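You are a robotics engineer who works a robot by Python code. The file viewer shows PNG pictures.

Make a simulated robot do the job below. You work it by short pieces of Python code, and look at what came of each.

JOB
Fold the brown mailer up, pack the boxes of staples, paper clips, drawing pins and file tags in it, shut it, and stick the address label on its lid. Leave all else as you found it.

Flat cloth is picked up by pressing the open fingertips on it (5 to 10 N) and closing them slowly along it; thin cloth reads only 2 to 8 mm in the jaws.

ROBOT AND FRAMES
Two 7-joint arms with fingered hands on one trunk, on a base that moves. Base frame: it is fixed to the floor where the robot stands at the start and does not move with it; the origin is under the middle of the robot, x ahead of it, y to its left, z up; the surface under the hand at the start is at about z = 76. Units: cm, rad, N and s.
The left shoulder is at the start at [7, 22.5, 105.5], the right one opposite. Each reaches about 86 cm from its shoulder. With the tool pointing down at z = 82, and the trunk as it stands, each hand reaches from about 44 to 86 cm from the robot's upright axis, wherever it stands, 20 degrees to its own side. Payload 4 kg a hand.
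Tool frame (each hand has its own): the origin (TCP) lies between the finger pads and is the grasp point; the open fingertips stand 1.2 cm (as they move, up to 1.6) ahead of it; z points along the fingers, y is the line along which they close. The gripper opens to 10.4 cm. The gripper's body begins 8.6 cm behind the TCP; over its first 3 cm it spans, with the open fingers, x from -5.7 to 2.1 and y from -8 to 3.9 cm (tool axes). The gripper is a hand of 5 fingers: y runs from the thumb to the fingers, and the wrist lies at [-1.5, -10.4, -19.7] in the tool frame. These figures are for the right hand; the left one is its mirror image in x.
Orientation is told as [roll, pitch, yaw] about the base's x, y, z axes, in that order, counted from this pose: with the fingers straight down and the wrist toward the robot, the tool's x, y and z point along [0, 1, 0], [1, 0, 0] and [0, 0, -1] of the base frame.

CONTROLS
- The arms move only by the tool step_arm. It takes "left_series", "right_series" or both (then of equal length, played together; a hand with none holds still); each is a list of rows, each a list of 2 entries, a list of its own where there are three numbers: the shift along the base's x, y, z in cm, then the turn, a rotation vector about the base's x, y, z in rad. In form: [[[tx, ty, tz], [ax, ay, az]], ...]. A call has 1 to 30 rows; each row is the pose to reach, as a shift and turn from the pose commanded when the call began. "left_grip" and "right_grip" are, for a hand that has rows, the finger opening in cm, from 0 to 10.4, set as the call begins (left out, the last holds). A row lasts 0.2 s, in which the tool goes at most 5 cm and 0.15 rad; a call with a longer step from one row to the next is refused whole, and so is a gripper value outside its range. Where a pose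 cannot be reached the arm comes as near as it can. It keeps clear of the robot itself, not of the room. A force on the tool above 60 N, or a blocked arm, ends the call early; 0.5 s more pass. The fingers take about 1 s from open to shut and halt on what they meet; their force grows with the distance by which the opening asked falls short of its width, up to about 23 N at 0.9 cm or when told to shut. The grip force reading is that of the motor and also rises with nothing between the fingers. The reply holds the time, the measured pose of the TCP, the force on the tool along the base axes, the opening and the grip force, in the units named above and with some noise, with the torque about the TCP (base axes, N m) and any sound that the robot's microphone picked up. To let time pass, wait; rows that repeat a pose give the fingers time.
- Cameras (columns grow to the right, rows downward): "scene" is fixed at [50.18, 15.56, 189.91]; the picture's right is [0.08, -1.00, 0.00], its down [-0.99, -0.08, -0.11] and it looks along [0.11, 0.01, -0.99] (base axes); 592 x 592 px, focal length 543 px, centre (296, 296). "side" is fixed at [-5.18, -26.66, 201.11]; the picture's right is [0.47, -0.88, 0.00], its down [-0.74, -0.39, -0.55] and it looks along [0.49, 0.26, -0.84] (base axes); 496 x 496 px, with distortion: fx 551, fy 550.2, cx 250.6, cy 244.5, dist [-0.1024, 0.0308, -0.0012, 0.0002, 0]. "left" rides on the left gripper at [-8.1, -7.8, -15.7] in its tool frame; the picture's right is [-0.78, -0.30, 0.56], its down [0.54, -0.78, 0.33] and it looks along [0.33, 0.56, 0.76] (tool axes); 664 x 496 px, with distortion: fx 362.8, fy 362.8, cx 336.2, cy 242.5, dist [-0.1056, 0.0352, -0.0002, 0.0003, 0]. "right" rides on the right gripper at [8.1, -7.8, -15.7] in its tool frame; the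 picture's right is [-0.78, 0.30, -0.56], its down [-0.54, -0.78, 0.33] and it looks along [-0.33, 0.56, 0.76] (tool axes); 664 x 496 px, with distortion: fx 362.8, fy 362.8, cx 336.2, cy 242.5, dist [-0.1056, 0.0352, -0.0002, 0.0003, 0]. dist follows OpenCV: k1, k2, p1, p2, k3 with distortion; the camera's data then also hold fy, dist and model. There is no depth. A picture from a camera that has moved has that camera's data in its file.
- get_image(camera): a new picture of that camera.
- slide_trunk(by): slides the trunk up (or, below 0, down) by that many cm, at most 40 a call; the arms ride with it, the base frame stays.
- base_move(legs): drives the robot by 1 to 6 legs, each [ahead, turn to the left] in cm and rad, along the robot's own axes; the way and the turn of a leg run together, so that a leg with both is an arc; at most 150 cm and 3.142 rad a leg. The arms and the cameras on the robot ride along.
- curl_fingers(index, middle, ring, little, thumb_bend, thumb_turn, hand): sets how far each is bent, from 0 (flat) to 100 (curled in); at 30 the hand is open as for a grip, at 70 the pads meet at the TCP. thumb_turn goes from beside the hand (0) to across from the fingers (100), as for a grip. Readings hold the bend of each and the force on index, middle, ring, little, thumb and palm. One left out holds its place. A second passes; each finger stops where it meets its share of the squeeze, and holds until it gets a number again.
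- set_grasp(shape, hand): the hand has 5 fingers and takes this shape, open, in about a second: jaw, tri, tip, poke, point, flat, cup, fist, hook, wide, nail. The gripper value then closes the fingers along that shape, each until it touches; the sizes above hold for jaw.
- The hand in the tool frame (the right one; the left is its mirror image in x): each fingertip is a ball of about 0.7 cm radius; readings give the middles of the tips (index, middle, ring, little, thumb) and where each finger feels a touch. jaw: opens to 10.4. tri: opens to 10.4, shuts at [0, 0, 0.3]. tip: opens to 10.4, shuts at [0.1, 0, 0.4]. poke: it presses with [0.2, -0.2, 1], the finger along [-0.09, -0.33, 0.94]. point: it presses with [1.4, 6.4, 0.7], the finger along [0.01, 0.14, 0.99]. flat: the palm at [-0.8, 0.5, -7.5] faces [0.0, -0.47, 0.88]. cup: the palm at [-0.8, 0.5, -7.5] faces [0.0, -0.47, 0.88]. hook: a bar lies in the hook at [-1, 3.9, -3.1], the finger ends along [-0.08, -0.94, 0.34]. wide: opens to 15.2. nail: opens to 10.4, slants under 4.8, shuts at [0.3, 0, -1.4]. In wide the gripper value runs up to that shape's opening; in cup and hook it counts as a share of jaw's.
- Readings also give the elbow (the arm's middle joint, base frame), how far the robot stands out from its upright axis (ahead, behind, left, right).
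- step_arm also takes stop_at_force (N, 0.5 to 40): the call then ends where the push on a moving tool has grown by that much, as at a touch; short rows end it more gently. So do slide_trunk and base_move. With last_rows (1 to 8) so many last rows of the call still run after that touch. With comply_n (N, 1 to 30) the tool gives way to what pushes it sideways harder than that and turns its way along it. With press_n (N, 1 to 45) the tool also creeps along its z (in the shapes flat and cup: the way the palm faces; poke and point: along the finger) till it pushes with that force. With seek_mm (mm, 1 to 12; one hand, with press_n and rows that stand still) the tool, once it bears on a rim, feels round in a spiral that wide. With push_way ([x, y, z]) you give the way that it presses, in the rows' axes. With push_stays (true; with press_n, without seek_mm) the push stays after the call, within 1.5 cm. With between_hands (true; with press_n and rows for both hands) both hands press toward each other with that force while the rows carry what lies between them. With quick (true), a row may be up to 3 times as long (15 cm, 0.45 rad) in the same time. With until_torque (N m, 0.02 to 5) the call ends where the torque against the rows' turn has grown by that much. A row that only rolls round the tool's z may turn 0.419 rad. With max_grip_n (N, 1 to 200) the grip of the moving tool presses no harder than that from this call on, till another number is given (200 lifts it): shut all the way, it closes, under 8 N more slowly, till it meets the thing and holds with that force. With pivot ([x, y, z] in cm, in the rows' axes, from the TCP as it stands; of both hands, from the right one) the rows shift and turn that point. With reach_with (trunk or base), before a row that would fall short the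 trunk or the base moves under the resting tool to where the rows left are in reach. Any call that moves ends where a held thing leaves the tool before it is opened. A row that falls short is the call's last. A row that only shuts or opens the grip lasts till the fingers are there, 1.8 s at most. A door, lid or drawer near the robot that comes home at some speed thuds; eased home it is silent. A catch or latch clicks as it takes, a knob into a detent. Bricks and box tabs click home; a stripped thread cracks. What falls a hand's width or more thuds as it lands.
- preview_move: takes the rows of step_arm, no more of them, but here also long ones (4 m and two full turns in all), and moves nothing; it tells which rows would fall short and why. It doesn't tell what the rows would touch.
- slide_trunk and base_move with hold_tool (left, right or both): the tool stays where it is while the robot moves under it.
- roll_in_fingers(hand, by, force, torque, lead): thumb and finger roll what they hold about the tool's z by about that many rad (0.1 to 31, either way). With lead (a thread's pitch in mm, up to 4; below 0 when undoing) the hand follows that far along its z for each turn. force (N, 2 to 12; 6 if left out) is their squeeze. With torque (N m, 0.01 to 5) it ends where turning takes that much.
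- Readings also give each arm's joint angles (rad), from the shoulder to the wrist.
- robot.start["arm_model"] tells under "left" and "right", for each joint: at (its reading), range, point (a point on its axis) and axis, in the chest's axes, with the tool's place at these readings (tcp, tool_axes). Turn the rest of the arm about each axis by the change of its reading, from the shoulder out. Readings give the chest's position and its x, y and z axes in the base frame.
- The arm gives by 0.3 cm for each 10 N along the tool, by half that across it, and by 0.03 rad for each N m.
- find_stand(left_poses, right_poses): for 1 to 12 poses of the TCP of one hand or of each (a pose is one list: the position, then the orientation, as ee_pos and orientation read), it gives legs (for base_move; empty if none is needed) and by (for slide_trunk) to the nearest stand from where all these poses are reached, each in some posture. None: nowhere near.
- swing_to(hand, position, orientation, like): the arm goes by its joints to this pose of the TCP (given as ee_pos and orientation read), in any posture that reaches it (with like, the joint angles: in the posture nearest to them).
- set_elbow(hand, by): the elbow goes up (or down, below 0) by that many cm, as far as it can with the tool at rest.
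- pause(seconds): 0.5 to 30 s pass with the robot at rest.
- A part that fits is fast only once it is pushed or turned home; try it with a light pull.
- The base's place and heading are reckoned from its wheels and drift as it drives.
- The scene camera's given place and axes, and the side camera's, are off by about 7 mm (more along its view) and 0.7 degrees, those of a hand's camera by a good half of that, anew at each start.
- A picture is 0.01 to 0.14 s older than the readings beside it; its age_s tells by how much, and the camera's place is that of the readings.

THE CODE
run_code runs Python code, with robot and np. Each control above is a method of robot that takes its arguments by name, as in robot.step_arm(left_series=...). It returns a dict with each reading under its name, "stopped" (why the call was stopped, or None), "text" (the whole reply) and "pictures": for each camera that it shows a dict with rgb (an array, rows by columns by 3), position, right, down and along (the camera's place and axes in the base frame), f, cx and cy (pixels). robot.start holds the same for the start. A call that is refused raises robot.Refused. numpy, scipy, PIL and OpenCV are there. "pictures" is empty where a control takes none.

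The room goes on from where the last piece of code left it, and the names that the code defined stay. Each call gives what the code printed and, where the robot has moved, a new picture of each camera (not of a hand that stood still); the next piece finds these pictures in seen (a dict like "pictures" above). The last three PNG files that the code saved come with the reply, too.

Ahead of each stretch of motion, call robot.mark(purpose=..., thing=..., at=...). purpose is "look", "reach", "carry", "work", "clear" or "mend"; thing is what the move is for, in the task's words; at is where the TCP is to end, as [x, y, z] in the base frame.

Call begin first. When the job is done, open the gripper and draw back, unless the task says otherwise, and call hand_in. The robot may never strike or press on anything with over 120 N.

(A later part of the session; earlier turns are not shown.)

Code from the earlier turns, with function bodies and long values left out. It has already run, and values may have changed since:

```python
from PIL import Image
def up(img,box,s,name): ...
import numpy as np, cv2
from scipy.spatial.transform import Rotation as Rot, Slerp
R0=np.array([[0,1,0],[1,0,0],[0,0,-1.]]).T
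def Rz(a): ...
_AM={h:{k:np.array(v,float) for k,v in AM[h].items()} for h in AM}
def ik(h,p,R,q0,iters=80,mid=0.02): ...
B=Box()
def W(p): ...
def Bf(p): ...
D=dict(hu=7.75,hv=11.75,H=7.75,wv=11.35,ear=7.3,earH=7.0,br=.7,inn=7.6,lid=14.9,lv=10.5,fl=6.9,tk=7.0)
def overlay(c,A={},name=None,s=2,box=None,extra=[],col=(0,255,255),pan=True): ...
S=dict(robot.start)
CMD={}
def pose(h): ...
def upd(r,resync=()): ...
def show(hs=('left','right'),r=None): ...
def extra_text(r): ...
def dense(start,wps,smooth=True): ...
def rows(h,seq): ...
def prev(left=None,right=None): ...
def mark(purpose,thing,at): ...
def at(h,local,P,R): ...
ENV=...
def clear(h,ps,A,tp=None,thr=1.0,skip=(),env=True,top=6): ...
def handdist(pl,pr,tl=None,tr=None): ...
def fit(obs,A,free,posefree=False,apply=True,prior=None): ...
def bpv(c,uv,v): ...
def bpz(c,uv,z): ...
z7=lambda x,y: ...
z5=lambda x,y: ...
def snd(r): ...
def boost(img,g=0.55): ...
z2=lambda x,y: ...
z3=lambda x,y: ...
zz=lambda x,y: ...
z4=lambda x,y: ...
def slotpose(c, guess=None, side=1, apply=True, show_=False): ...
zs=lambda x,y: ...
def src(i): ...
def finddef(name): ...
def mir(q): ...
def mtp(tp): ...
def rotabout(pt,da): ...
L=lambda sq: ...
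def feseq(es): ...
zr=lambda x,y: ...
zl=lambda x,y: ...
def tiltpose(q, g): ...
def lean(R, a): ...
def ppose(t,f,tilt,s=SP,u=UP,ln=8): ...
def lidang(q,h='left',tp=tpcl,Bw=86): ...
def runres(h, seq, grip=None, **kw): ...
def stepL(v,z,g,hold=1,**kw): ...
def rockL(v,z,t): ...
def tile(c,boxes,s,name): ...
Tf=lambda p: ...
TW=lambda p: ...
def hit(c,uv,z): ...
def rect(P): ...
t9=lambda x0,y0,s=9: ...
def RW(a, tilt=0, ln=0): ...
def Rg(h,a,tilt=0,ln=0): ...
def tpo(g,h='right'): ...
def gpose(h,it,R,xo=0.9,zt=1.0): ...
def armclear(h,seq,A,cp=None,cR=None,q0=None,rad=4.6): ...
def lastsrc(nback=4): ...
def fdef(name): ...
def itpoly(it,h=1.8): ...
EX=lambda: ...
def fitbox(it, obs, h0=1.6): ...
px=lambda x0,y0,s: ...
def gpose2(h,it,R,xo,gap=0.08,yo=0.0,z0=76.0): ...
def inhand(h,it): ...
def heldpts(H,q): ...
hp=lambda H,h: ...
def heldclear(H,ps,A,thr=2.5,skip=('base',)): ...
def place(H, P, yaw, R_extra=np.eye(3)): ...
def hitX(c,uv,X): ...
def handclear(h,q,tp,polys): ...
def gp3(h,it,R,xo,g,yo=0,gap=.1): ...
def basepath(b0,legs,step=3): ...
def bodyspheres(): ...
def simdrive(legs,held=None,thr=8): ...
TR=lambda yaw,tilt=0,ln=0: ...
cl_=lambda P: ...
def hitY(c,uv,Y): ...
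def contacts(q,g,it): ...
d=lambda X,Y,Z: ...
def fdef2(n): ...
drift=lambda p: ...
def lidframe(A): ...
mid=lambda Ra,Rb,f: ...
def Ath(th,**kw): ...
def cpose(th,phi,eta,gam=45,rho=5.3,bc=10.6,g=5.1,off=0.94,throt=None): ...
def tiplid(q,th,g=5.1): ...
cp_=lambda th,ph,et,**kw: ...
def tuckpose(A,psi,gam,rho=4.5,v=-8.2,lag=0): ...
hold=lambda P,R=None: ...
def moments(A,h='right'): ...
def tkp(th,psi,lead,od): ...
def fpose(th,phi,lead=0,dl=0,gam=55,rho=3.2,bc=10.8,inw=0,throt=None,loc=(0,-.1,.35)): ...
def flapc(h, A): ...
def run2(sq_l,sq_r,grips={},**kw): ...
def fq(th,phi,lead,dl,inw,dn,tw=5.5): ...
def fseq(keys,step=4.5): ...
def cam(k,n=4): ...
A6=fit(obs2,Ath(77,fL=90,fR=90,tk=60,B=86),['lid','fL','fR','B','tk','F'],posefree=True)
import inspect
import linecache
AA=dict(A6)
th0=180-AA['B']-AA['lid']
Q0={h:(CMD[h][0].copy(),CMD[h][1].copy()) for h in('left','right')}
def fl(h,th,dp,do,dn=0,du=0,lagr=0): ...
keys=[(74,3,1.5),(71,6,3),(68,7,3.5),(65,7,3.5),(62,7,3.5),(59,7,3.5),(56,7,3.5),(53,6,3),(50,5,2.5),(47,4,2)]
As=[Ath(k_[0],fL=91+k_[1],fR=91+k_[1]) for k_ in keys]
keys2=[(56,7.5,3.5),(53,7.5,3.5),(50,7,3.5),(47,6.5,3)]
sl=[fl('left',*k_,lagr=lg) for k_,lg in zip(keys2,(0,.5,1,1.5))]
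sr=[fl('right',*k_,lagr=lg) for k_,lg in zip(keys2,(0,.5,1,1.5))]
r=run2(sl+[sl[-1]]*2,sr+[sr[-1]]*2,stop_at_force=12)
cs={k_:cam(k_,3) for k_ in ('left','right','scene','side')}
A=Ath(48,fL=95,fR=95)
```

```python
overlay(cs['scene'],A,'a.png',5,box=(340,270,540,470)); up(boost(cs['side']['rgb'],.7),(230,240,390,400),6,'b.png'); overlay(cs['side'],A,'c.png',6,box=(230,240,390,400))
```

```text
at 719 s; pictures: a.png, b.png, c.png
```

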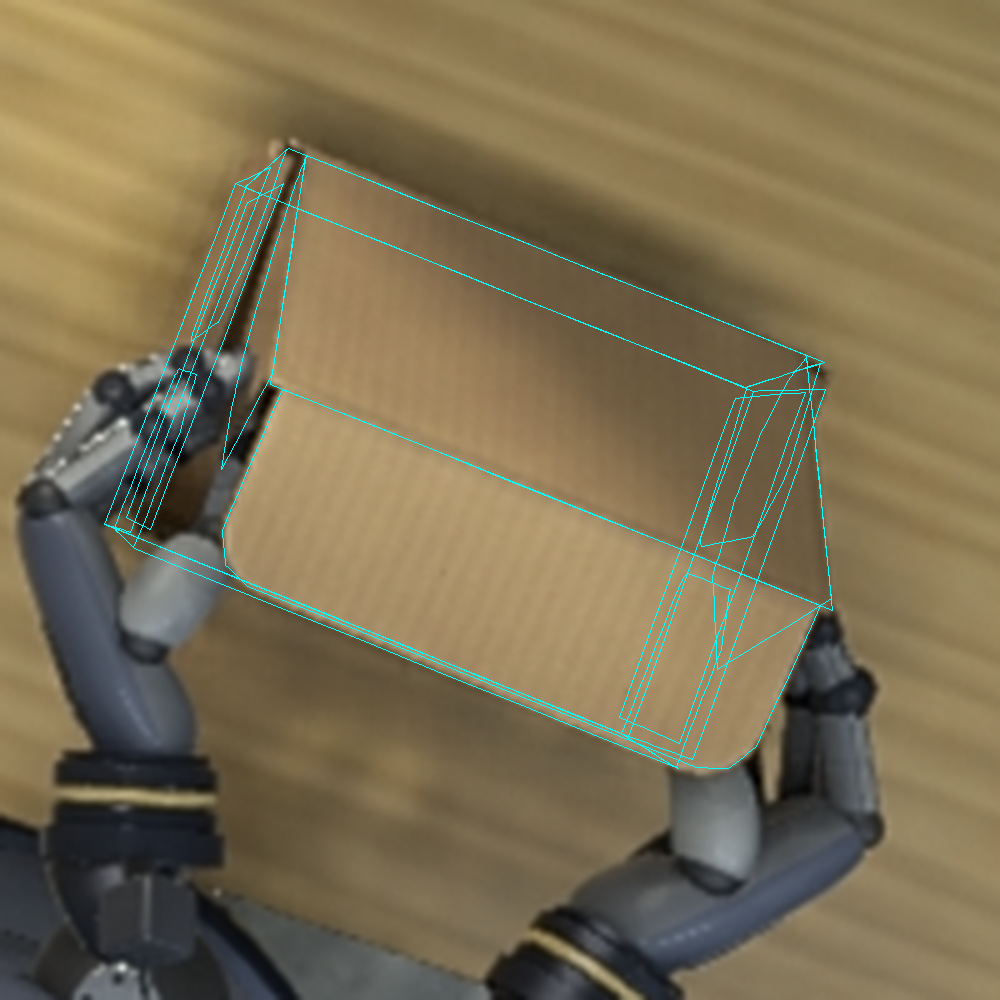

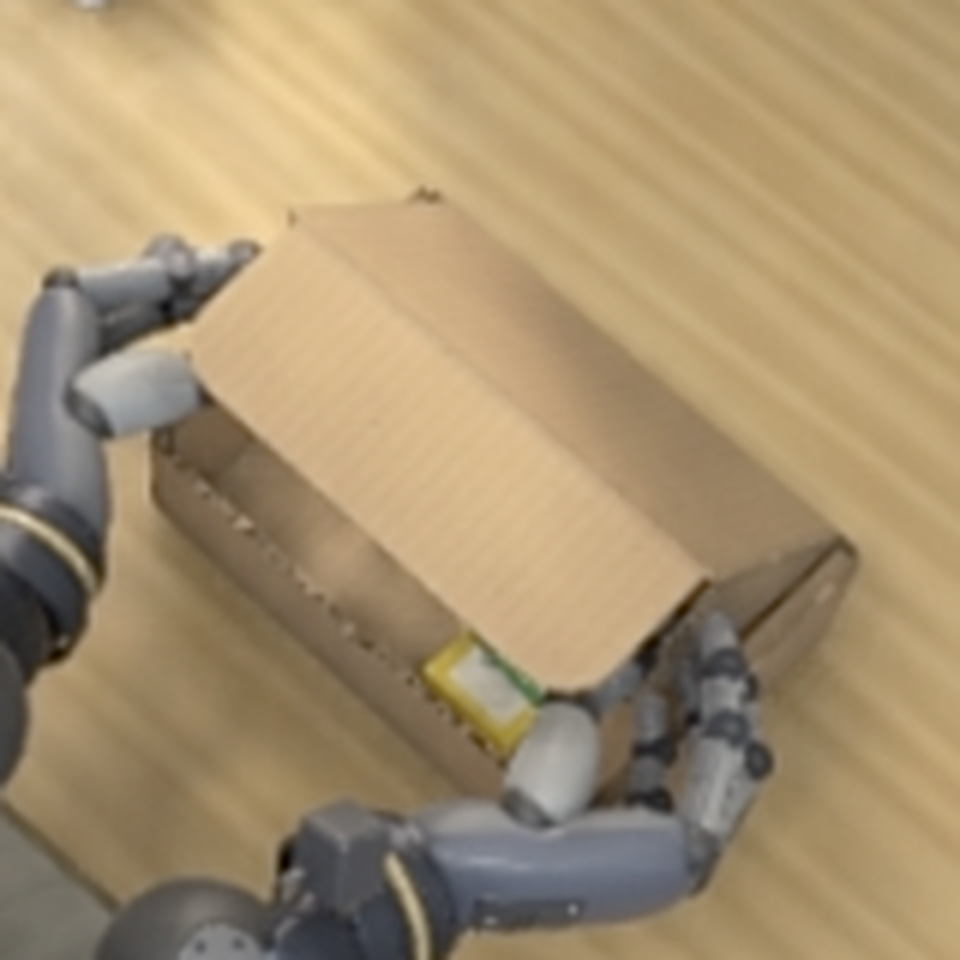

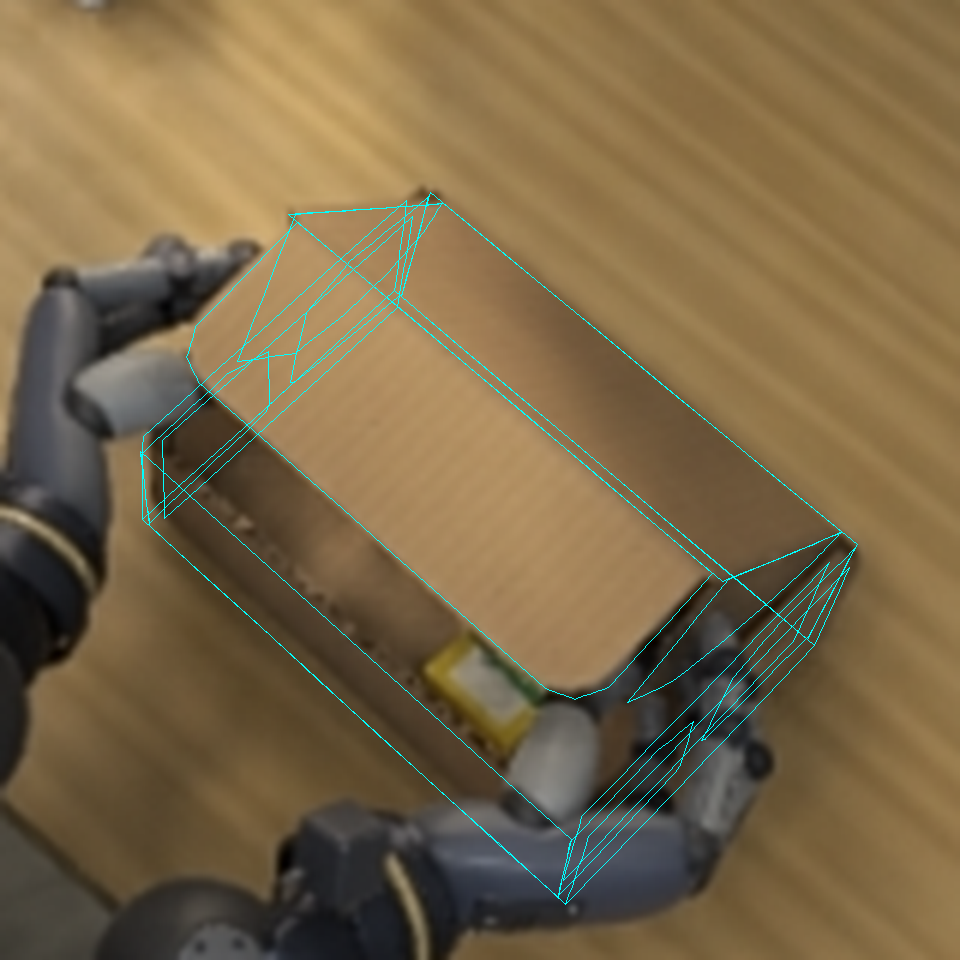

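```python
kk=lambda x0,y0,s:(lambda x,y:(x0+x/s,y0+y/s))
a=kk(340,270,5); b=kk(230,240,6); hq=kk(0,0,1.5)
sc,sd,cl,cr=cs['scene'],cs['side'],cs['left'],cs['right']
obs=[(sc,a(303,150),'lid',1),(sc,a(801,358),'lid',0),(sc,a(271,383),'lid',2),(sc,a(831,610),'lid',3),
     (sc,a(400,652),'tk',(3,4)),(sc,a(640,755),'tk',(3,4)),
     (sd,b(440,202),'lid',1),(sd,b(836,534),'lid',0),(sd,b(291,213),'lid',2),(sd,b(300,478),'tk',(3,4)),(sd,b(500,660),'tk',(3,4)),
     (sd,b(240,522),'F',(2,3)),(sd,b(485,738),'F',(2,3)),(sd,b(200,542),'F',(0,1)),(sd,b(450,785),'F',(0,1)),(sd,b(153,495),'L',0),
     (cl,hq(641,412),'lid',2),(cl,hq(558,620),'tk',(3,4)),(cl,hq(605,738),'tk',(3,4)),(cl,hq(299,635),'F',(2,3)),(cl,hq(324,738),'F',(2,3)),
     (cr,hq(376,386),'lid',3),(cr,hq(466,605),'tk',(3,4)),(cr,hq(410,735),'tk',(3,4)),(cr,hq(748,605),'F',(2,3)),(cr,hq(705,740),'F',(2,3))]
A7=fit(obs,A,['lid','B','F','tk'],posefree=True); print(180-A7['B']-A7['lid'],lidframe(A7)[0],B.a); show()
overlay(sc,A7,'a.png',5,box=(340,270,540,470)); overlay(sd,A7,'b.png',6,box=(230,240,390,400))
print(S['left_fingertips'],S['right_fingertips'],S['chest position'],Bf(np.array(S['chest position'])))
```

```text
{'lid': 43.1, 'B': 89.1, 'F': 82.6, 'tk': 59.9} pose [ 0.76  0.13 -0.76] res(mm) [ 1.3  1.6  1.3  1.  -1.6 -0.1 -1.7  2.3 -0.2 -0.9  1.5 -0.   0.8  0.5
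 -2.  -0.4 -0.8 -0.9 -2.1 -4.9  0.7 -2.2  0.5  2.7 -2.  -3.   0.3  1.4
 -0.2  0.5 -0.5  2.  -1.1 -0.4  2.1  2.1]
47.774166830941645 [7.82329057 0.         7.69901289] -18.601477278246172
left box [-2.27 10.19 13.67] rpy [-87.4   9.4  72.7] err [-0.03  0.43  0.36] F(box) [-0.9  7.3  3.2] w 0.02 ff [18.0, 6.3, 4.0, 0.0, 21.9, 0.1] q [ 0.15  0.36 -1.    2.05 -1.04 -1.37  2.98]
right box [ -2.13 -10.56  13.57] rpy [ 87.    8.8 -70.1] err [-0.37 -0.37  0.15] F(box) [-0.6 -7.   0.3] w 0.14 ff [12.9, 11.1, 4.3, 0.0, 20.5, 0.1] q [ 0.06  0.38 -0.92  2.09 -1.12 -1.44  2.97]
t 718.6 stopped: None
[[-0.51, 0.5, 0.47], [1.02, 0.79, 0.39], [2.67, 0.71, 0.08], [4.16, 0.08, -1.2], [-0.06, -0.81, 0.34]] [[0.59, 0.66, 0.43], [-1.16, 0.97, 0.52], [-2.9, 0.76, -0.13], [-4.28, 0.39, -1.18], [0.0, -0.67, 0.23]] [1.27, 0.56, 116.57] [-51.33853745  -2.43214301  40.29      ]
at 719 s; pictures: a.png, b.png
```

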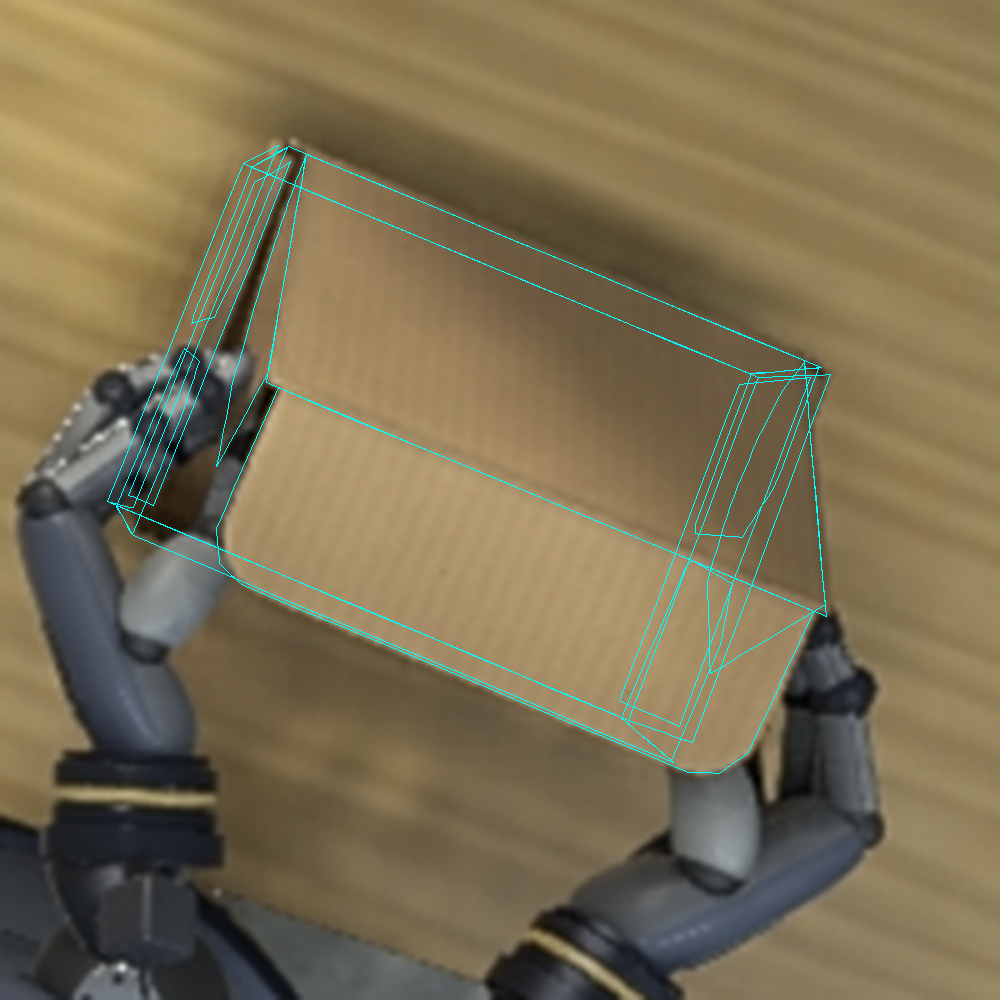

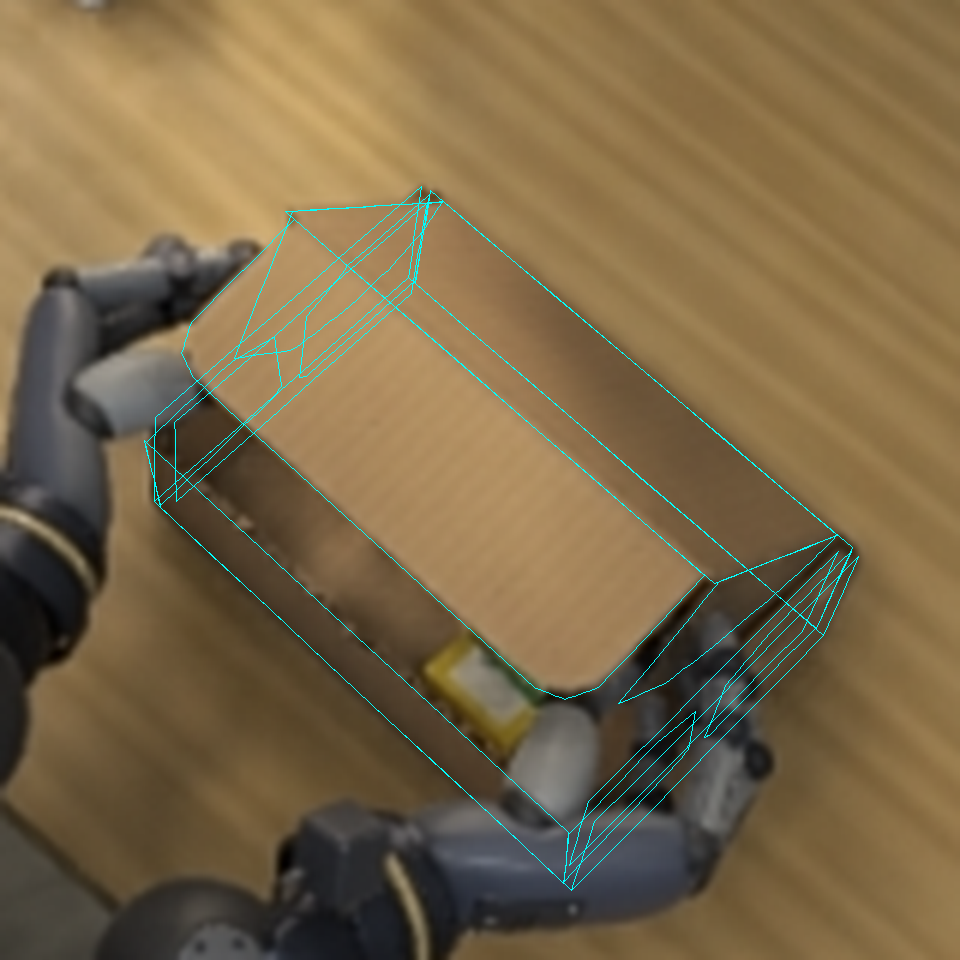

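```python
AA=dict(A7); AA.update(fL=92,fR=92)
def cg(th,psi,d=3.5,rho=4.0,v=0.,pin=0.,A=None):
    o,eb,ea=lidframe(Ath(th) if A is None else A); c=o+14.75*eb+[0,v,0]; p=np.radians(psi)
    Fc=c-d*eb-.84*ea; Tc=c+rho*(eb*np.cos(p)+ea*np.sin(p))+.92*(eb*np.sin(p)-ea*np.cos(p))
    y=Fc-Tc; g=np.linalg.norm(y)-1.6; y/=np.linalg.norm(y); x=np.array([0,1.,0]); z=np.cross(x,y)
    R=Rz(B.a)@np.c_[x,y,z]
    return at('right',[0,-.05,.38],W((Fc+Tc)/2+pin*z),R),g
for th,psi in((47.8,60),(47.8,65),(45,85),(42,103),(27,103),(20,100)):
    q,g=cg(th,psi); print(th,psi,np.round(Bf(q[0]),2),'g',round(g,2),np.round(Rot.from_matrix(Rz(-B.a)@q[1]@R0.T).as_euler('xyz',degrees=True),1))
qc,gc=cg(47.8,63)
pR,RR=pose('right')
w1=(pR-9*RR[:,2]+[0,0,.8],RR); w2=(W([-12.5,-12,22]),mid(RR,qc[1],.35)); w2b=(W([-8,-5,25]),mid(RR,qc[1],.75)); w3=(qc[0]-4*qc[1][:,2],qc[1])
p1=dense((pR,RR),[w1])[::10]; clear('right',p1,AA,tpo(2.6),thr=1.2)
p2=dense(w1,[w2,w2b,w3])[::20]; clear('right',p2,AA,tpo(gc),thr=2.5)
pL,RL=pose('left'); qL=at('left',[0,-.05,.35],pL+RL@[0,-.05,.35],Rz(6)@RL)
print([handdist(qL,q,np.array(S['left_fingertips']),tpo(gc)) for q in p1[::3]+p2[::2]+[qc]])
armclear('right',[w1]+p2[3::4]+[qc,cg(45,85)[0],cg(42,103)[0],cg(27,103)[0],cg(20,100)[0]],AA)
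prev(right=[w1,w2,w2b,w3,qc,cg(42,103)[0],cg(20,100)[0]])
print('L heading',np.round(Rz(-B.a)@RL[:,2],2),np.round(Rz(-B.a)@qL[1][:,2],2))
```

```text
47.8 60 [-2.49  0.   17.99] g 5.78 [ 0.  16.4 -0. ]
47.8 65 [-2.51  0.   17.82] g 5.67 [ 0.  13.7 -0. ]
45 85 [-2.85  0.   16.64] g 5.12 [ 0.   0.1 -0. ]
42 103 [-2.96  0.   15.57] g 4.46 [ -0.  -12.7   0. ]
27 103 [-4.63 -0.   12.51] g 4.46 [  0.  -27.7  -0. ]
20 100 [-5.21  0.   11.  ] g 4.58 [  0.  -33.1  -0. ]
right [(0.4, 'thumbtip', 'fR', '@2'), (0.9, 'littletip', 'R', '@0'), (0.9, 'middletip', 'fR', '@0'), (1.0, 'ringtip', 'fR', '@0'), (1.1, 'indextip', 'fR', '@0'), (1.1, 'littletip', 'FR', '@0'), (1.1, 'thenar', 'tk', '@1')]
right []
[(3.0, 'wrist', 'wrist'), (4.5, 'wrist', 'wrist'), (6.4, 'wrist', 'wrist'), (8.4, 'wrist', 'wrist'), (8.5, 'wrist', 'wrist'), (10.3, 'wrist', 'wrist'), (11.5, 'wrist', 'thenar'), (11.8, 'wrist', 'thumb'), (12.1, 'wrist', 'thumbtip'), (12.0, 'wrist', 'thumbtip'), (11.8, 'wrist', 'thumbtip'), (11.7, 'camera', 'thumbtip'), (11.1, 'camera', 'thumbtip'), (10.6, 'camera', 'thumbtip'), (10.5, 'camera', 'thumbtip'), (10.9, 'camera', 'thumb'), (10.2, 'thenar', 'thumbtip'), (6.6, 'thenar', 'thumbtip')]
[-11. -14.  15.] err 0.0 mar 0.08 j7 reach 29.5 elb [-51. -35.  10.] tk 19.3
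[-11. -13.  17.] err 0.0 mar 0.02 j4 reach 24.3 elb [-54. -34.  11.] tk 20.4
[-12. -12.  20.] err 3.5 mar 0.02 j4 reach 24.3 elb [-55. -29.  10.] tk 19.7
[-12. -11.  23.] err 5.7 mar 0.02 j4 reach 24.3 elb [-44. -16.   8.] tk 19.1
[-10.  -8.  24.] err 3.1 mar 0.02 j2 reach 24.3 elb [-34. -10.  12.] tk 16.2
[-8. -5. 25.] err 1.6 mar 0.02 j2 reach 24.7 elb [-34. -10.  12.] tk 16.1
[-4. -2. 23.] err 2.4 mar 0.02 j2 reach 33.0 elb [-30. -10.  13.] tk 11.5
[-3.  0. 18.] err 1.8 mar 0.02 j2 reach 39.9 elb [-28. -10.  14.] tk 8.3
[-3.  0. 17.] err 0.0 mar 0.03 j6 reach 37.1 elb [-28. -14.  12.] tk 9.1
[-3.  0. 16.] err 0.0 mar 0.23 j6 reach 34.5 elb [-31. -18.  10.] tk 10.6
[-5. -0. 13.] err 0.0 mar 0.34 j4 reach 33.4 elb [-37. -23.   8.] tk 11.6
[-5.  0. 11.] err 0.0 mar 0.37 j4 reach 34.1 elb [-39. -25.   7.] tk 11.9
preview: right hand would fall short: row 4, 5, 6, 7, 8, 9, 10, 11, 12, 13, 14, 15, 16, 17, 18, 19, 20, 21, 22 (row 4: the arm would meet the robot's body; short by 0.9 cm and 0.087 rad; another posture of the arm reaches the last pose; with reach_with the robot looks for a place from which the rows are in reach)
right fingertips at the last pose, as now bent (base frame): [[46.5, -11.4, 87.3], [46.2, -13.2, 87.3], [45.2, -14.6, 87.7], [43.9, -15.7, 88.4], [45.1, -11.6, 86.7]]
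L heading [ 0.95 -0.3  -0.05] [ 0.98 -0.2  -0.05]
at 719 s; pictures: scene, side
```

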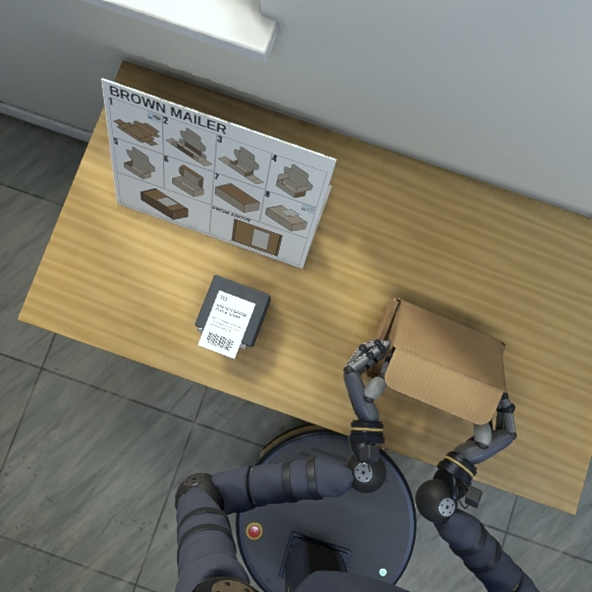

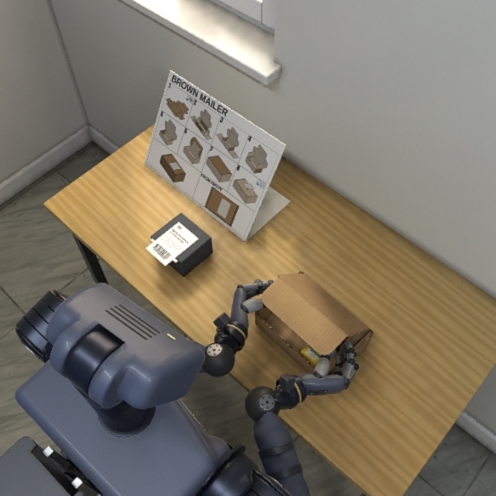

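```python
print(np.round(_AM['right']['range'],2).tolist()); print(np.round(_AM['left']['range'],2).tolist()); print(fdef('ik'))
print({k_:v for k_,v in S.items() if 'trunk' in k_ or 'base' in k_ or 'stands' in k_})
cp0=np.array(S['chest position'],float); cR0=np.array(S['chest axes'],float).T; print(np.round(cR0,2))
def follow(h,seq,cps,q0):
    q=np.array(q0,float); m=_AM[h]['range']; out=[]
    for (p,R),cp in zip(seq,cps):
        q,ep,er,pts=ik(h,cR0.T@(p-cp),cR0.T@R,q,iters=60); sh,el,wr=[cR0@pts[i]+cp for i in (1,3,5)]; mar=np.minimum(q-m[:,0],m[:,1]-q)
        out.append((round(ep,1),round(float(mar.min()),2),int(mar.argmin()+1),round(float(np.linalg.norm(wr-sh)),1),np.round(Bf(el)).tolist()))
    return q,out
fw=cR0[:,0]*[1,1,0]
for dz,dx in((10,0),(15,0),(20,0),(10,-8),(0,-10)):
    cps=[cp0+t*(np.array([0,0,dz])+dx*fw) for t in np.linspace(0,1,4)]
    ql,ol=follow('left',[pose('left')]*4,cps,S['left_joint angles']); qr,orr=follow('right',[pose('right')]*4,cps,S['right_joint angles'])
    sq=[w1]+p2[3::4]+[qc]; qr2,o2=follow('right',sq,[cps[-1]]*len(sq),qr)
    print(dz,dx,'L',ol[-1],np.round(ql,2)); print('   R',orr[-1]); print('   ',[o[:4] for o in o2],np.round(qr2,2))
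```

```text
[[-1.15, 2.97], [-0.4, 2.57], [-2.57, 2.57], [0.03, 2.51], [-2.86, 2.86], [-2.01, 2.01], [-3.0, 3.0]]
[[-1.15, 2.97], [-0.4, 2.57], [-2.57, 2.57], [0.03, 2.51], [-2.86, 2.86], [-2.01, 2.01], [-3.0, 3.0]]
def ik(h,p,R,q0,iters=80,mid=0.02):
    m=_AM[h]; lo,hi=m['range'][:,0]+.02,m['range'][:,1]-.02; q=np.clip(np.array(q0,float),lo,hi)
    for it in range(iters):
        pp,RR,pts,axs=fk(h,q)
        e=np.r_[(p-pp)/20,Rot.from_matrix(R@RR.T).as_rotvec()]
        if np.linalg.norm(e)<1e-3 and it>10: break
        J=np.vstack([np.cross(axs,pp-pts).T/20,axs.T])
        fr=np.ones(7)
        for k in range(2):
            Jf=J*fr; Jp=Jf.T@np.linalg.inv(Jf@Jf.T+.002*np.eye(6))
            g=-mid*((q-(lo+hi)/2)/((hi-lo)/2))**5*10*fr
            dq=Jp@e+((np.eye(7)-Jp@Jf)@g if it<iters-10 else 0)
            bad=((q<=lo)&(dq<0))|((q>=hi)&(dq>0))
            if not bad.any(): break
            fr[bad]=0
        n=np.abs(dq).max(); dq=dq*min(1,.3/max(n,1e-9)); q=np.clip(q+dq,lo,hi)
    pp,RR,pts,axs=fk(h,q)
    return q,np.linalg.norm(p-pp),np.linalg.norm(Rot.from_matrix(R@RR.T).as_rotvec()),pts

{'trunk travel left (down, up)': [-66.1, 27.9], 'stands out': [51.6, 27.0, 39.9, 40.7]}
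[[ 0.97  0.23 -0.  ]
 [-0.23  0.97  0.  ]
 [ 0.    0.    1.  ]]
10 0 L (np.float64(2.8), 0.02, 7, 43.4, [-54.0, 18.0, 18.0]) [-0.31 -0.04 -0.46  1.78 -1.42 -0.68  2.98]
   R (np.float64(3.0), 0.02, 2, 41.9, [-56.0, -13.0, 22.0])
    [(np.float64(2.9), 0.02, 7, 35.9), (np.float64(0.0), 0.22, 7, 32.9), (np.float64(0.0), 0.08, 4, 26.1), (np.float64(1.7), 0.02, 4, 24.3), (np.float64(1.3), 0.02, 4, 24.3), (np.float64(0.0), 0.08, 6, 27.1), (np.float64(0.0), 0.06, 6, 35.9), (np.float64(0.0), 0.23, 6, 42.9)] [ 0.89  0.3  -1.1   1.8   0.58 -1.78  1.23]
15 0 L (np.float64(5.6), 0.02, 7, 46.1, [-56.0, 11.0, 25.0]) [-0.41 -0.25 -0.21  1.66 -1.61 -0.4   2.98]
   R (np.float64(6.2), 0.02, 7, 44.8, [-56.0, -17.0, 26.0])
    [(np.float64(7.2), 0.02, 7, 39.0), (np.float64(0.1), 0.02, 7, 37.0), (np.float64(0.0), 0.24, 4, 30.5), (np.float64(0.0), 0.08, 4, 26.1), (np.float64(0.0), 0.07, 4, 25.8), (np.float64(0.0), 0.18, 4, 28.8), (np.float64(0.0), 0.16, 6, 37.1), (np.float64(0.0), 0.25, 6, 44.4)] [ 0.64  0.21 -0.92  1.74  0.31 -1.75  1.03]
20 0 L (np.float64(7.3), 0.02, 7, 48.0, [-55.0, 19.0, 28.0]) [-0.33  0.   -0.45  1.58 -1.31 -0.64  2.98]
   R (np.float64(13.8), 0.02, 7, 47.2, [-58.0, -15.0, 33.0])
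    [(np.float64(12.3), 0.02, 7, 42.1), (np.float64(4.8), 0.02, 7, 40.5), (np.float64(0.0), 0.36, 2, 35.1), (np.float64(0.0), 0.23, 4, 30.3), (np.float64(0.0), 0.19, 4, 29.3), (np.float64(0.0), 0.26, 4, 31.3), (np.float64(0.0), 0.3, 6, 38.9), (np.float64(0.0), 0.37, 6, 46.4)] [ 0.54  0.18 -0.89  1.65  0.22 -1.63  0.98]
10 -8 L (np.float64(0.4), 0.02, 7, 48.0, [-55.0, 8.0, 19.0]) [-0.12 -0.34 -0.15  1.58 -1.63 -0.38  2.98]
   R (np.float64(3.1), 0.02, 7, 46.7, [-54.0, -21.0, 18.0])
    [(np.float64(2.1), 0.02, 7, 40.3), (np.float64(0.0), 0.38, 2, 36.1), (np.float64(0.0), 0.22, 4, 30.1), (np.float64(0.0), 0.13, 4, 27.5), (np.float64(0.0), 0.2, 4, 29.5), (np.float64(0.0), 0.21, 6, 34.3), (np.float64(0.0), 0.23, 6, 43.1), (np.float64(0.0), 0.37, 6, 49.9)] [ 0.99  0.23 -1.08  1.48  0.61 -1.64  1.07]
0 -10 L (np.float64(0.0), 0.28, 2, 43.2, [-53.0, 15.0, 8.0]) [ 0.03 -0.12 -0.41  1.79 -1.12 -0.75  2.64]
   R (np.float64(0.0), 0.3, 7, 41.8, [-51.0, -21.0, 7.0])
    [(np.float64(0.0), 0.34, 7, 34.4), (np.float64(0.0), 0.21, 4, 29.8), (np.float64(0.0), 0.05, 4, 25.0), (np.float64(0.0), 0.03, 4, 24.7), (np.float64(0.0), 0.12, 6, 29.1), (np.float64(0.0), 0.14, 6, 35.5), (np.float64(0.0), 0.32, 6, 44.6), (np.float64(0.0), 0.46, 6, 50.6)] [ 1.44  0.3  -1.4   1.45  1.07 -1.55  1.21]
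at 719 s; pictures: none, as the robot has not moved
```

```python
def rpath():
    pR,RR=pose('right'); Rb=Rz(B.a)
    w1=(pR-6*RR[:,2]+[0,0,.5],RR)
    w2=(W([-8.5,-18,17]),mid(RR,qc[1],.15)); w3=(W([-5,-16.5,23.5]),mid(RR,qc[1],.5)); w4=(W([-2.5,-7,24.5]),mid(RR,qc[1],.88)); w5=(qc[0]-3.5*qc[1][:,2],qc[1])
    return [w1,w2,w3,w4,w5]
wp=rpath(); p1=dense(pose('right'),wp[:2])[::10]; p2=dense(wp[1],wp[2:])[::20]
clear('right',p1,AA,tpo(2.6),thr=1.2); clear('right',p2,AA,tpo(gc),thr=2.5)
dx=-12; cps=[cp0+t*(dx*fw) for t in np.linspace(0,1,4)]
ql,ol=follow('left',[pose('left')]*4,cps,S['left_joint angles']); qr,orr=follow('right',[pose('right')]*4,cps,S['right_joint angles']); print(ol[-1],np.round(ql,2),orr[-1],np.round(qr,2))
sq=p1[::3]+p2[::3]+[qc,cg(45,85)[0],cg(42,103)[0],cg(27,103)[0],cg(20,100)[0]]; qr2,o2=follow('right',sq,[cps[-1]]*len(sq),qr)
for o in o2: print(o)
print(Tf(B.o),{k_:np.round(Tf(v[0]),1).tolist() for k_,v in ENV.items()})
Image.fromarray(cs['side']['rgb']).resize((992,992)).save('a.png')
```

```text
right [(0.4, 'thumbtip', 'fR', '@2'), (0.9, 'littletip', 'R', '@0'), (0.9, 'middletip', 'fR', '@0'), (1.0, 'ringtip', 'fR', '@0'), (1.1, 'indextip', 'fR', '@0'), (1.1, 'littletip', 'FR', '@0'), (1.1, 'thenar', 'tk', '@1')]
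right []
(np.float64(0.0), 0.27, 2, 44.7, [-53.0, 15.0, 8.0]) [ 0.09 -0.13 -0.39  1.73 -1.11 -0.74  2.64] (np.float64(0.0), 0.3, 7, 43.3, [-51.0, -21.0, 8.0]) [ 0.04 -0.1  -0.38  1.79 -1.18 -0.85  2.7 ]
(np.float64(0.0), 0.3, 2, 43.3, [-51.0, -21.0, 8.0])
(np.float64(0.0), 0.31, 2, 40.7, [-54.0, -22.0, 7.0])
(np.float64(0.0), 0.33, 2, 38.2, [-57.0, -22.0, 7.0])
(np.float64(0.0), 0.38, 2, 35.3, [-57.0, -24.0, 7.0])
(np.float64(0.0), 0.31, 4, 32.6, [-57.0, -27.0, 7.0])
(np.float64(0.0), 0.26, 4, 31.2, [-56.0, -29.0, 7.0])
(np.float64(0.0), 0.21, 4, 29.9, [-51.0, -33.0, 8.0])
(np.float64(0.0), 0.23, 4, 30.2, [-44.0, -35.0, 10.0])
(np.float64(0.0), 0.3, 4, 32.3, [-38.0, -38.0, 15.0])
(np.float64(0.0), 0.35, 6, 35.7, [-33.0, -39.0, 20.0])
(np.float64(0.0), 0.34, 6, 40.0, [-28.0, -40.0, 26.0])
(np.float64(0.0), 0.37, 6, 44.8, [-25.0, -38.0, 33.0])
(np.float64(0.0), 0.43, 6, 49.9, [-22.0, -33.0, 37.0])
(np.float64(0.0), 0.51, 6, 52.4, [-22.0, -29.0, 37.0])
(np.float64(0.0), 0.58, 6, 47.6, [-22.0, -31.0, 37.0])
(np.float64(0.0), 0.56, 6, 44.5, [-22.0, -32.0, 35.0])
(np.float64(0.0), 0.45, 6, 42.1, [-24.0, -32.0, 29.0])
(np.float64(0.0), 0.44, 6, 42.2, [-26.0, -32.0, 24.0])
[48.95290397  1.16738608 76.28      ] {'board': [58.7, 31.3, 76.2], 'disp': [39.1, 35.9, 83.3], 'wall': [90.9, -60.0, 60.0], 'sill': [85.0, 47.5, 105.3], 'wedge': [59.0, 64.8, 76.2]}
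at 719 s; pictures: a.png
```

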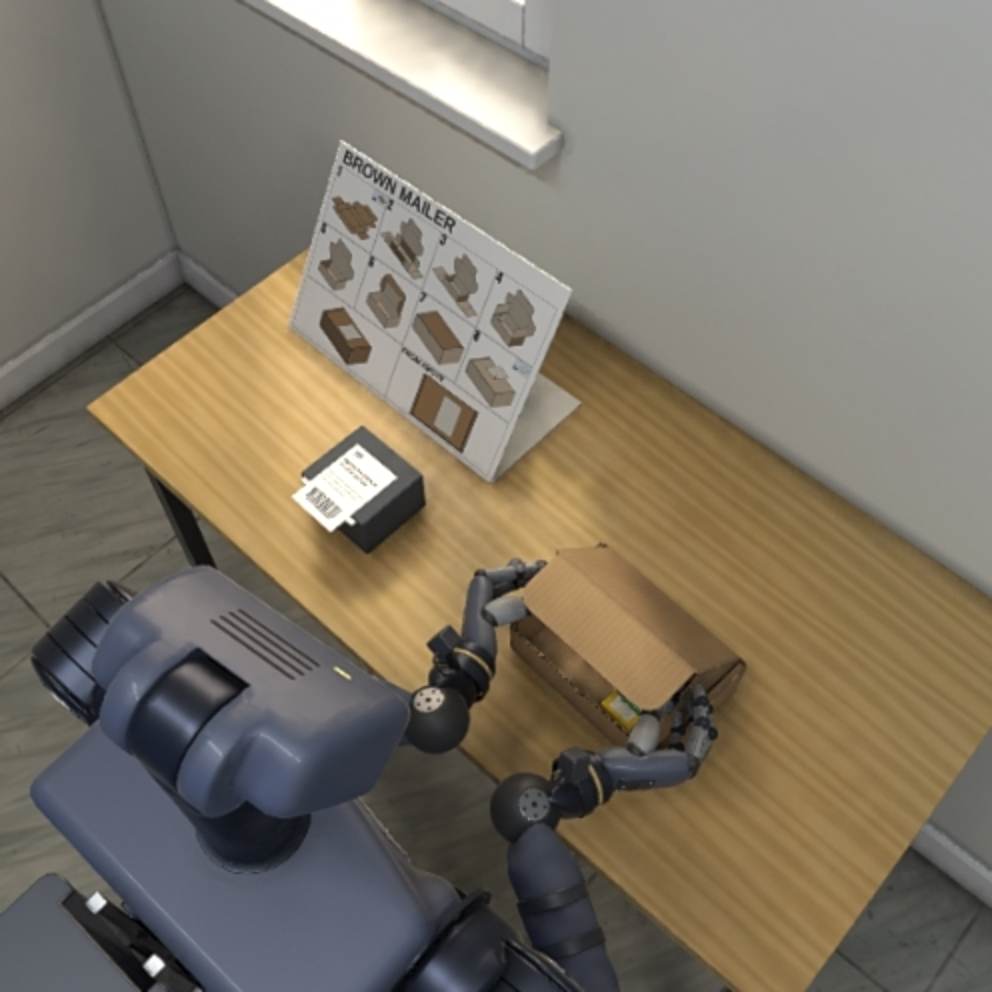

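```python
import re
ks=sorted(int(k_[4:]) for k_ in linecache.cache if re.fullmatch(r'code\d+',k_))
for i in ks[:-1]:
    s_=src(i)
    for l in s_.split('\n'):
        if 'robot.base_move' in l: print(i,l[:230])
print([k_ for k_ in S.keys()])
print(fdef('corr')); 
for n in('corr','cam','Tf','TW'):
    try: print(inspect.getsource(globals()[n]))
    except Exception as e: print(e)
```

```text
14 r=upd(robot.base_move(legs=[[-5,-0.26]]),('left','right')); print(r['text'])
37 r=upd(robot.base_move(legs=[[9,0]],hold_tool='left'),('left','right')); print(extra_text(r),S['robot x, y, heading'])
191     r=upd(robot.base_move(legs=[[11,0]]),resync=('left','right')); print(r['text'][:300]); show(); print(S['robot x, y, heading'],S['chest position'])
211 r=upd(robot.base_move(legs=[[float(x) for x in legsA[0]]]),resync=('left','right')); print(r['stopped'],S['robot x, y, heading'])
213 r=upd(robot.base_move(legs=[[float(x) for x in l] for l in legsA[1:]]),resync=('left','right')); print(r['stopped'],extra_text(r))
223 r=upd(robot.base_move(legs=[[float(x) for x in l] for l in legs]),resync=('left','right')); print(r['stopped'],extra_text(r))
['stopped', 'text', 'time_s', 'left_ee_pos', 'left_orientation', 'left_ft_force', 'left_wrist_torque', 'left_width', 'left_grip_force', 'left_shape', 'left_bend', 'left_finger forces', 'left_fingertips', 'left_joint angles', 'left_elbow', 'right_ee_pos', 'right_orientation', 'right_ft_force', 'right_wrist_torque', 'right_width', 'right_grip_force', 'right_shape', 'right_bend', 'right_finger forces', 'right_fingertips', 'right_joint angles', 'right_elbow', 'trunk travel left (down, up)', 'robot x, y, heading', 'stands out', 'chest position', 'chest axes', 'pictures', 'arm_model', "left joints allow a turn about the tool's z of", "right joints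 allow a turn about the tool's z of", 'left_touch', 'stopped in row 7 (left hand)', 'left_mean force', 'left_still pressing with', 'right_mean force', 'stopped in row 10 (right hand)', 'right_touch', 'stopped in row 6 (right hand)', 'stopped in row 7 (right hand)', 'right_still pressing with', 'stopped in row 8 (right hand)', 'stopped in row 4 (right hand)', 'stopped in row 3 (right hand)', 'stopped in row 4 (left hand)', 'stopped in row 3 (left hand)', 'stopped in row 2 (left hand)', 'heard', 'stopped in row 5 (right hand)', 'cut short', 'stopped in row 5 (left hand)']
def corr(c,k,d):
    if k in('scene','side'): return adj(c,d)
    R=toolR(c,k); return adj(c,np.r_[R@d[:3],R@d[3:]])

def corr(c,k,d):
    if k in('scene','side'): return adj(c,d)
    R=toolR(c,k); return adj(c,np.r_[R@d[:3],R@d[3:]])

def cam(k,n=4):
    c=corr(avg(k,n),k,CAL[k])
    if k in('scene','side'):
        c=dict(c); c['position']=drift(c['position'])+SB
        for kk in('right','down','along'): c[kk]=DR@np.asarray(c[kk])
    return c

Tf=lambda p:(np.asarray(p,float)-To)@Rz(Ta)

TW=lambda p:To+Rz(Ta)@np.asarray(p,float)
at 719 s; pictures: none, as the robot has not moved
```

```python
mark('reach','tuck flap of the mailer (room for the right arm)',pose('right')[0])
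pb={h:pose(h) for h in('left','right')}
r=upd(robot.base_move(legs=[[-11,0]],hold_tool='both')); print(r['stopped'],extra_text(r),S['robot x, y, heading']); show()
cs={k_:cam(k_,3) for k_ in ('left','right','scene','side')}
overlay(cs['scene'],AA,'a.png',5,box=(340,270,540,470)); overlay(cs['left'],AA,'b.png',1.5); overlay(cs['right'],AA,'c.png',1.5)
```

```text
None ['left_touch: [[-0.82, 0.09, 0.53], [1.28, 0.36, 0.92], [2.85, 0.31, 0.3], -, [-0.11, -0.54, -0.61]]', 'right_touch: [[0.51, 0.27, 0.65], [-1.39, 0.74, 0.98], [-2.88, 0.4, 0.31], -, [0.04, -0.95, -1.68]]'] [-9.3, 3.35, -0.239]
left box [-2.45  9.98 13.55] rpy [-87.1   9.4  72.4] err [-0.22  0.22  0.24] F(box) [-1.   6.4  0.9] w 0.02 ff [17.0, 7.5, 4.5, 0.0, 23.0, 0.0] q [ 0.36  0.28 -0.9   1.76 -0.88 -1.22  2.99]
right box [ -2.29 -10.61  13.37] rpy [ 87.3   8.7 -70.3] err [-0.53 -0.42 -0.05] F(box) [-0.3 -6.1 -0.7] w 0.14 ff [12.5, 10.2, 2.6, 0.0, 18.8, 0.0] q [ 0.28  0.29 -0.82  1.81 -0.97 -1.29  2.98]
t 722.0 stopped: None
at 722 s; pictures: scene, side, a.png, b.png, c.png
```

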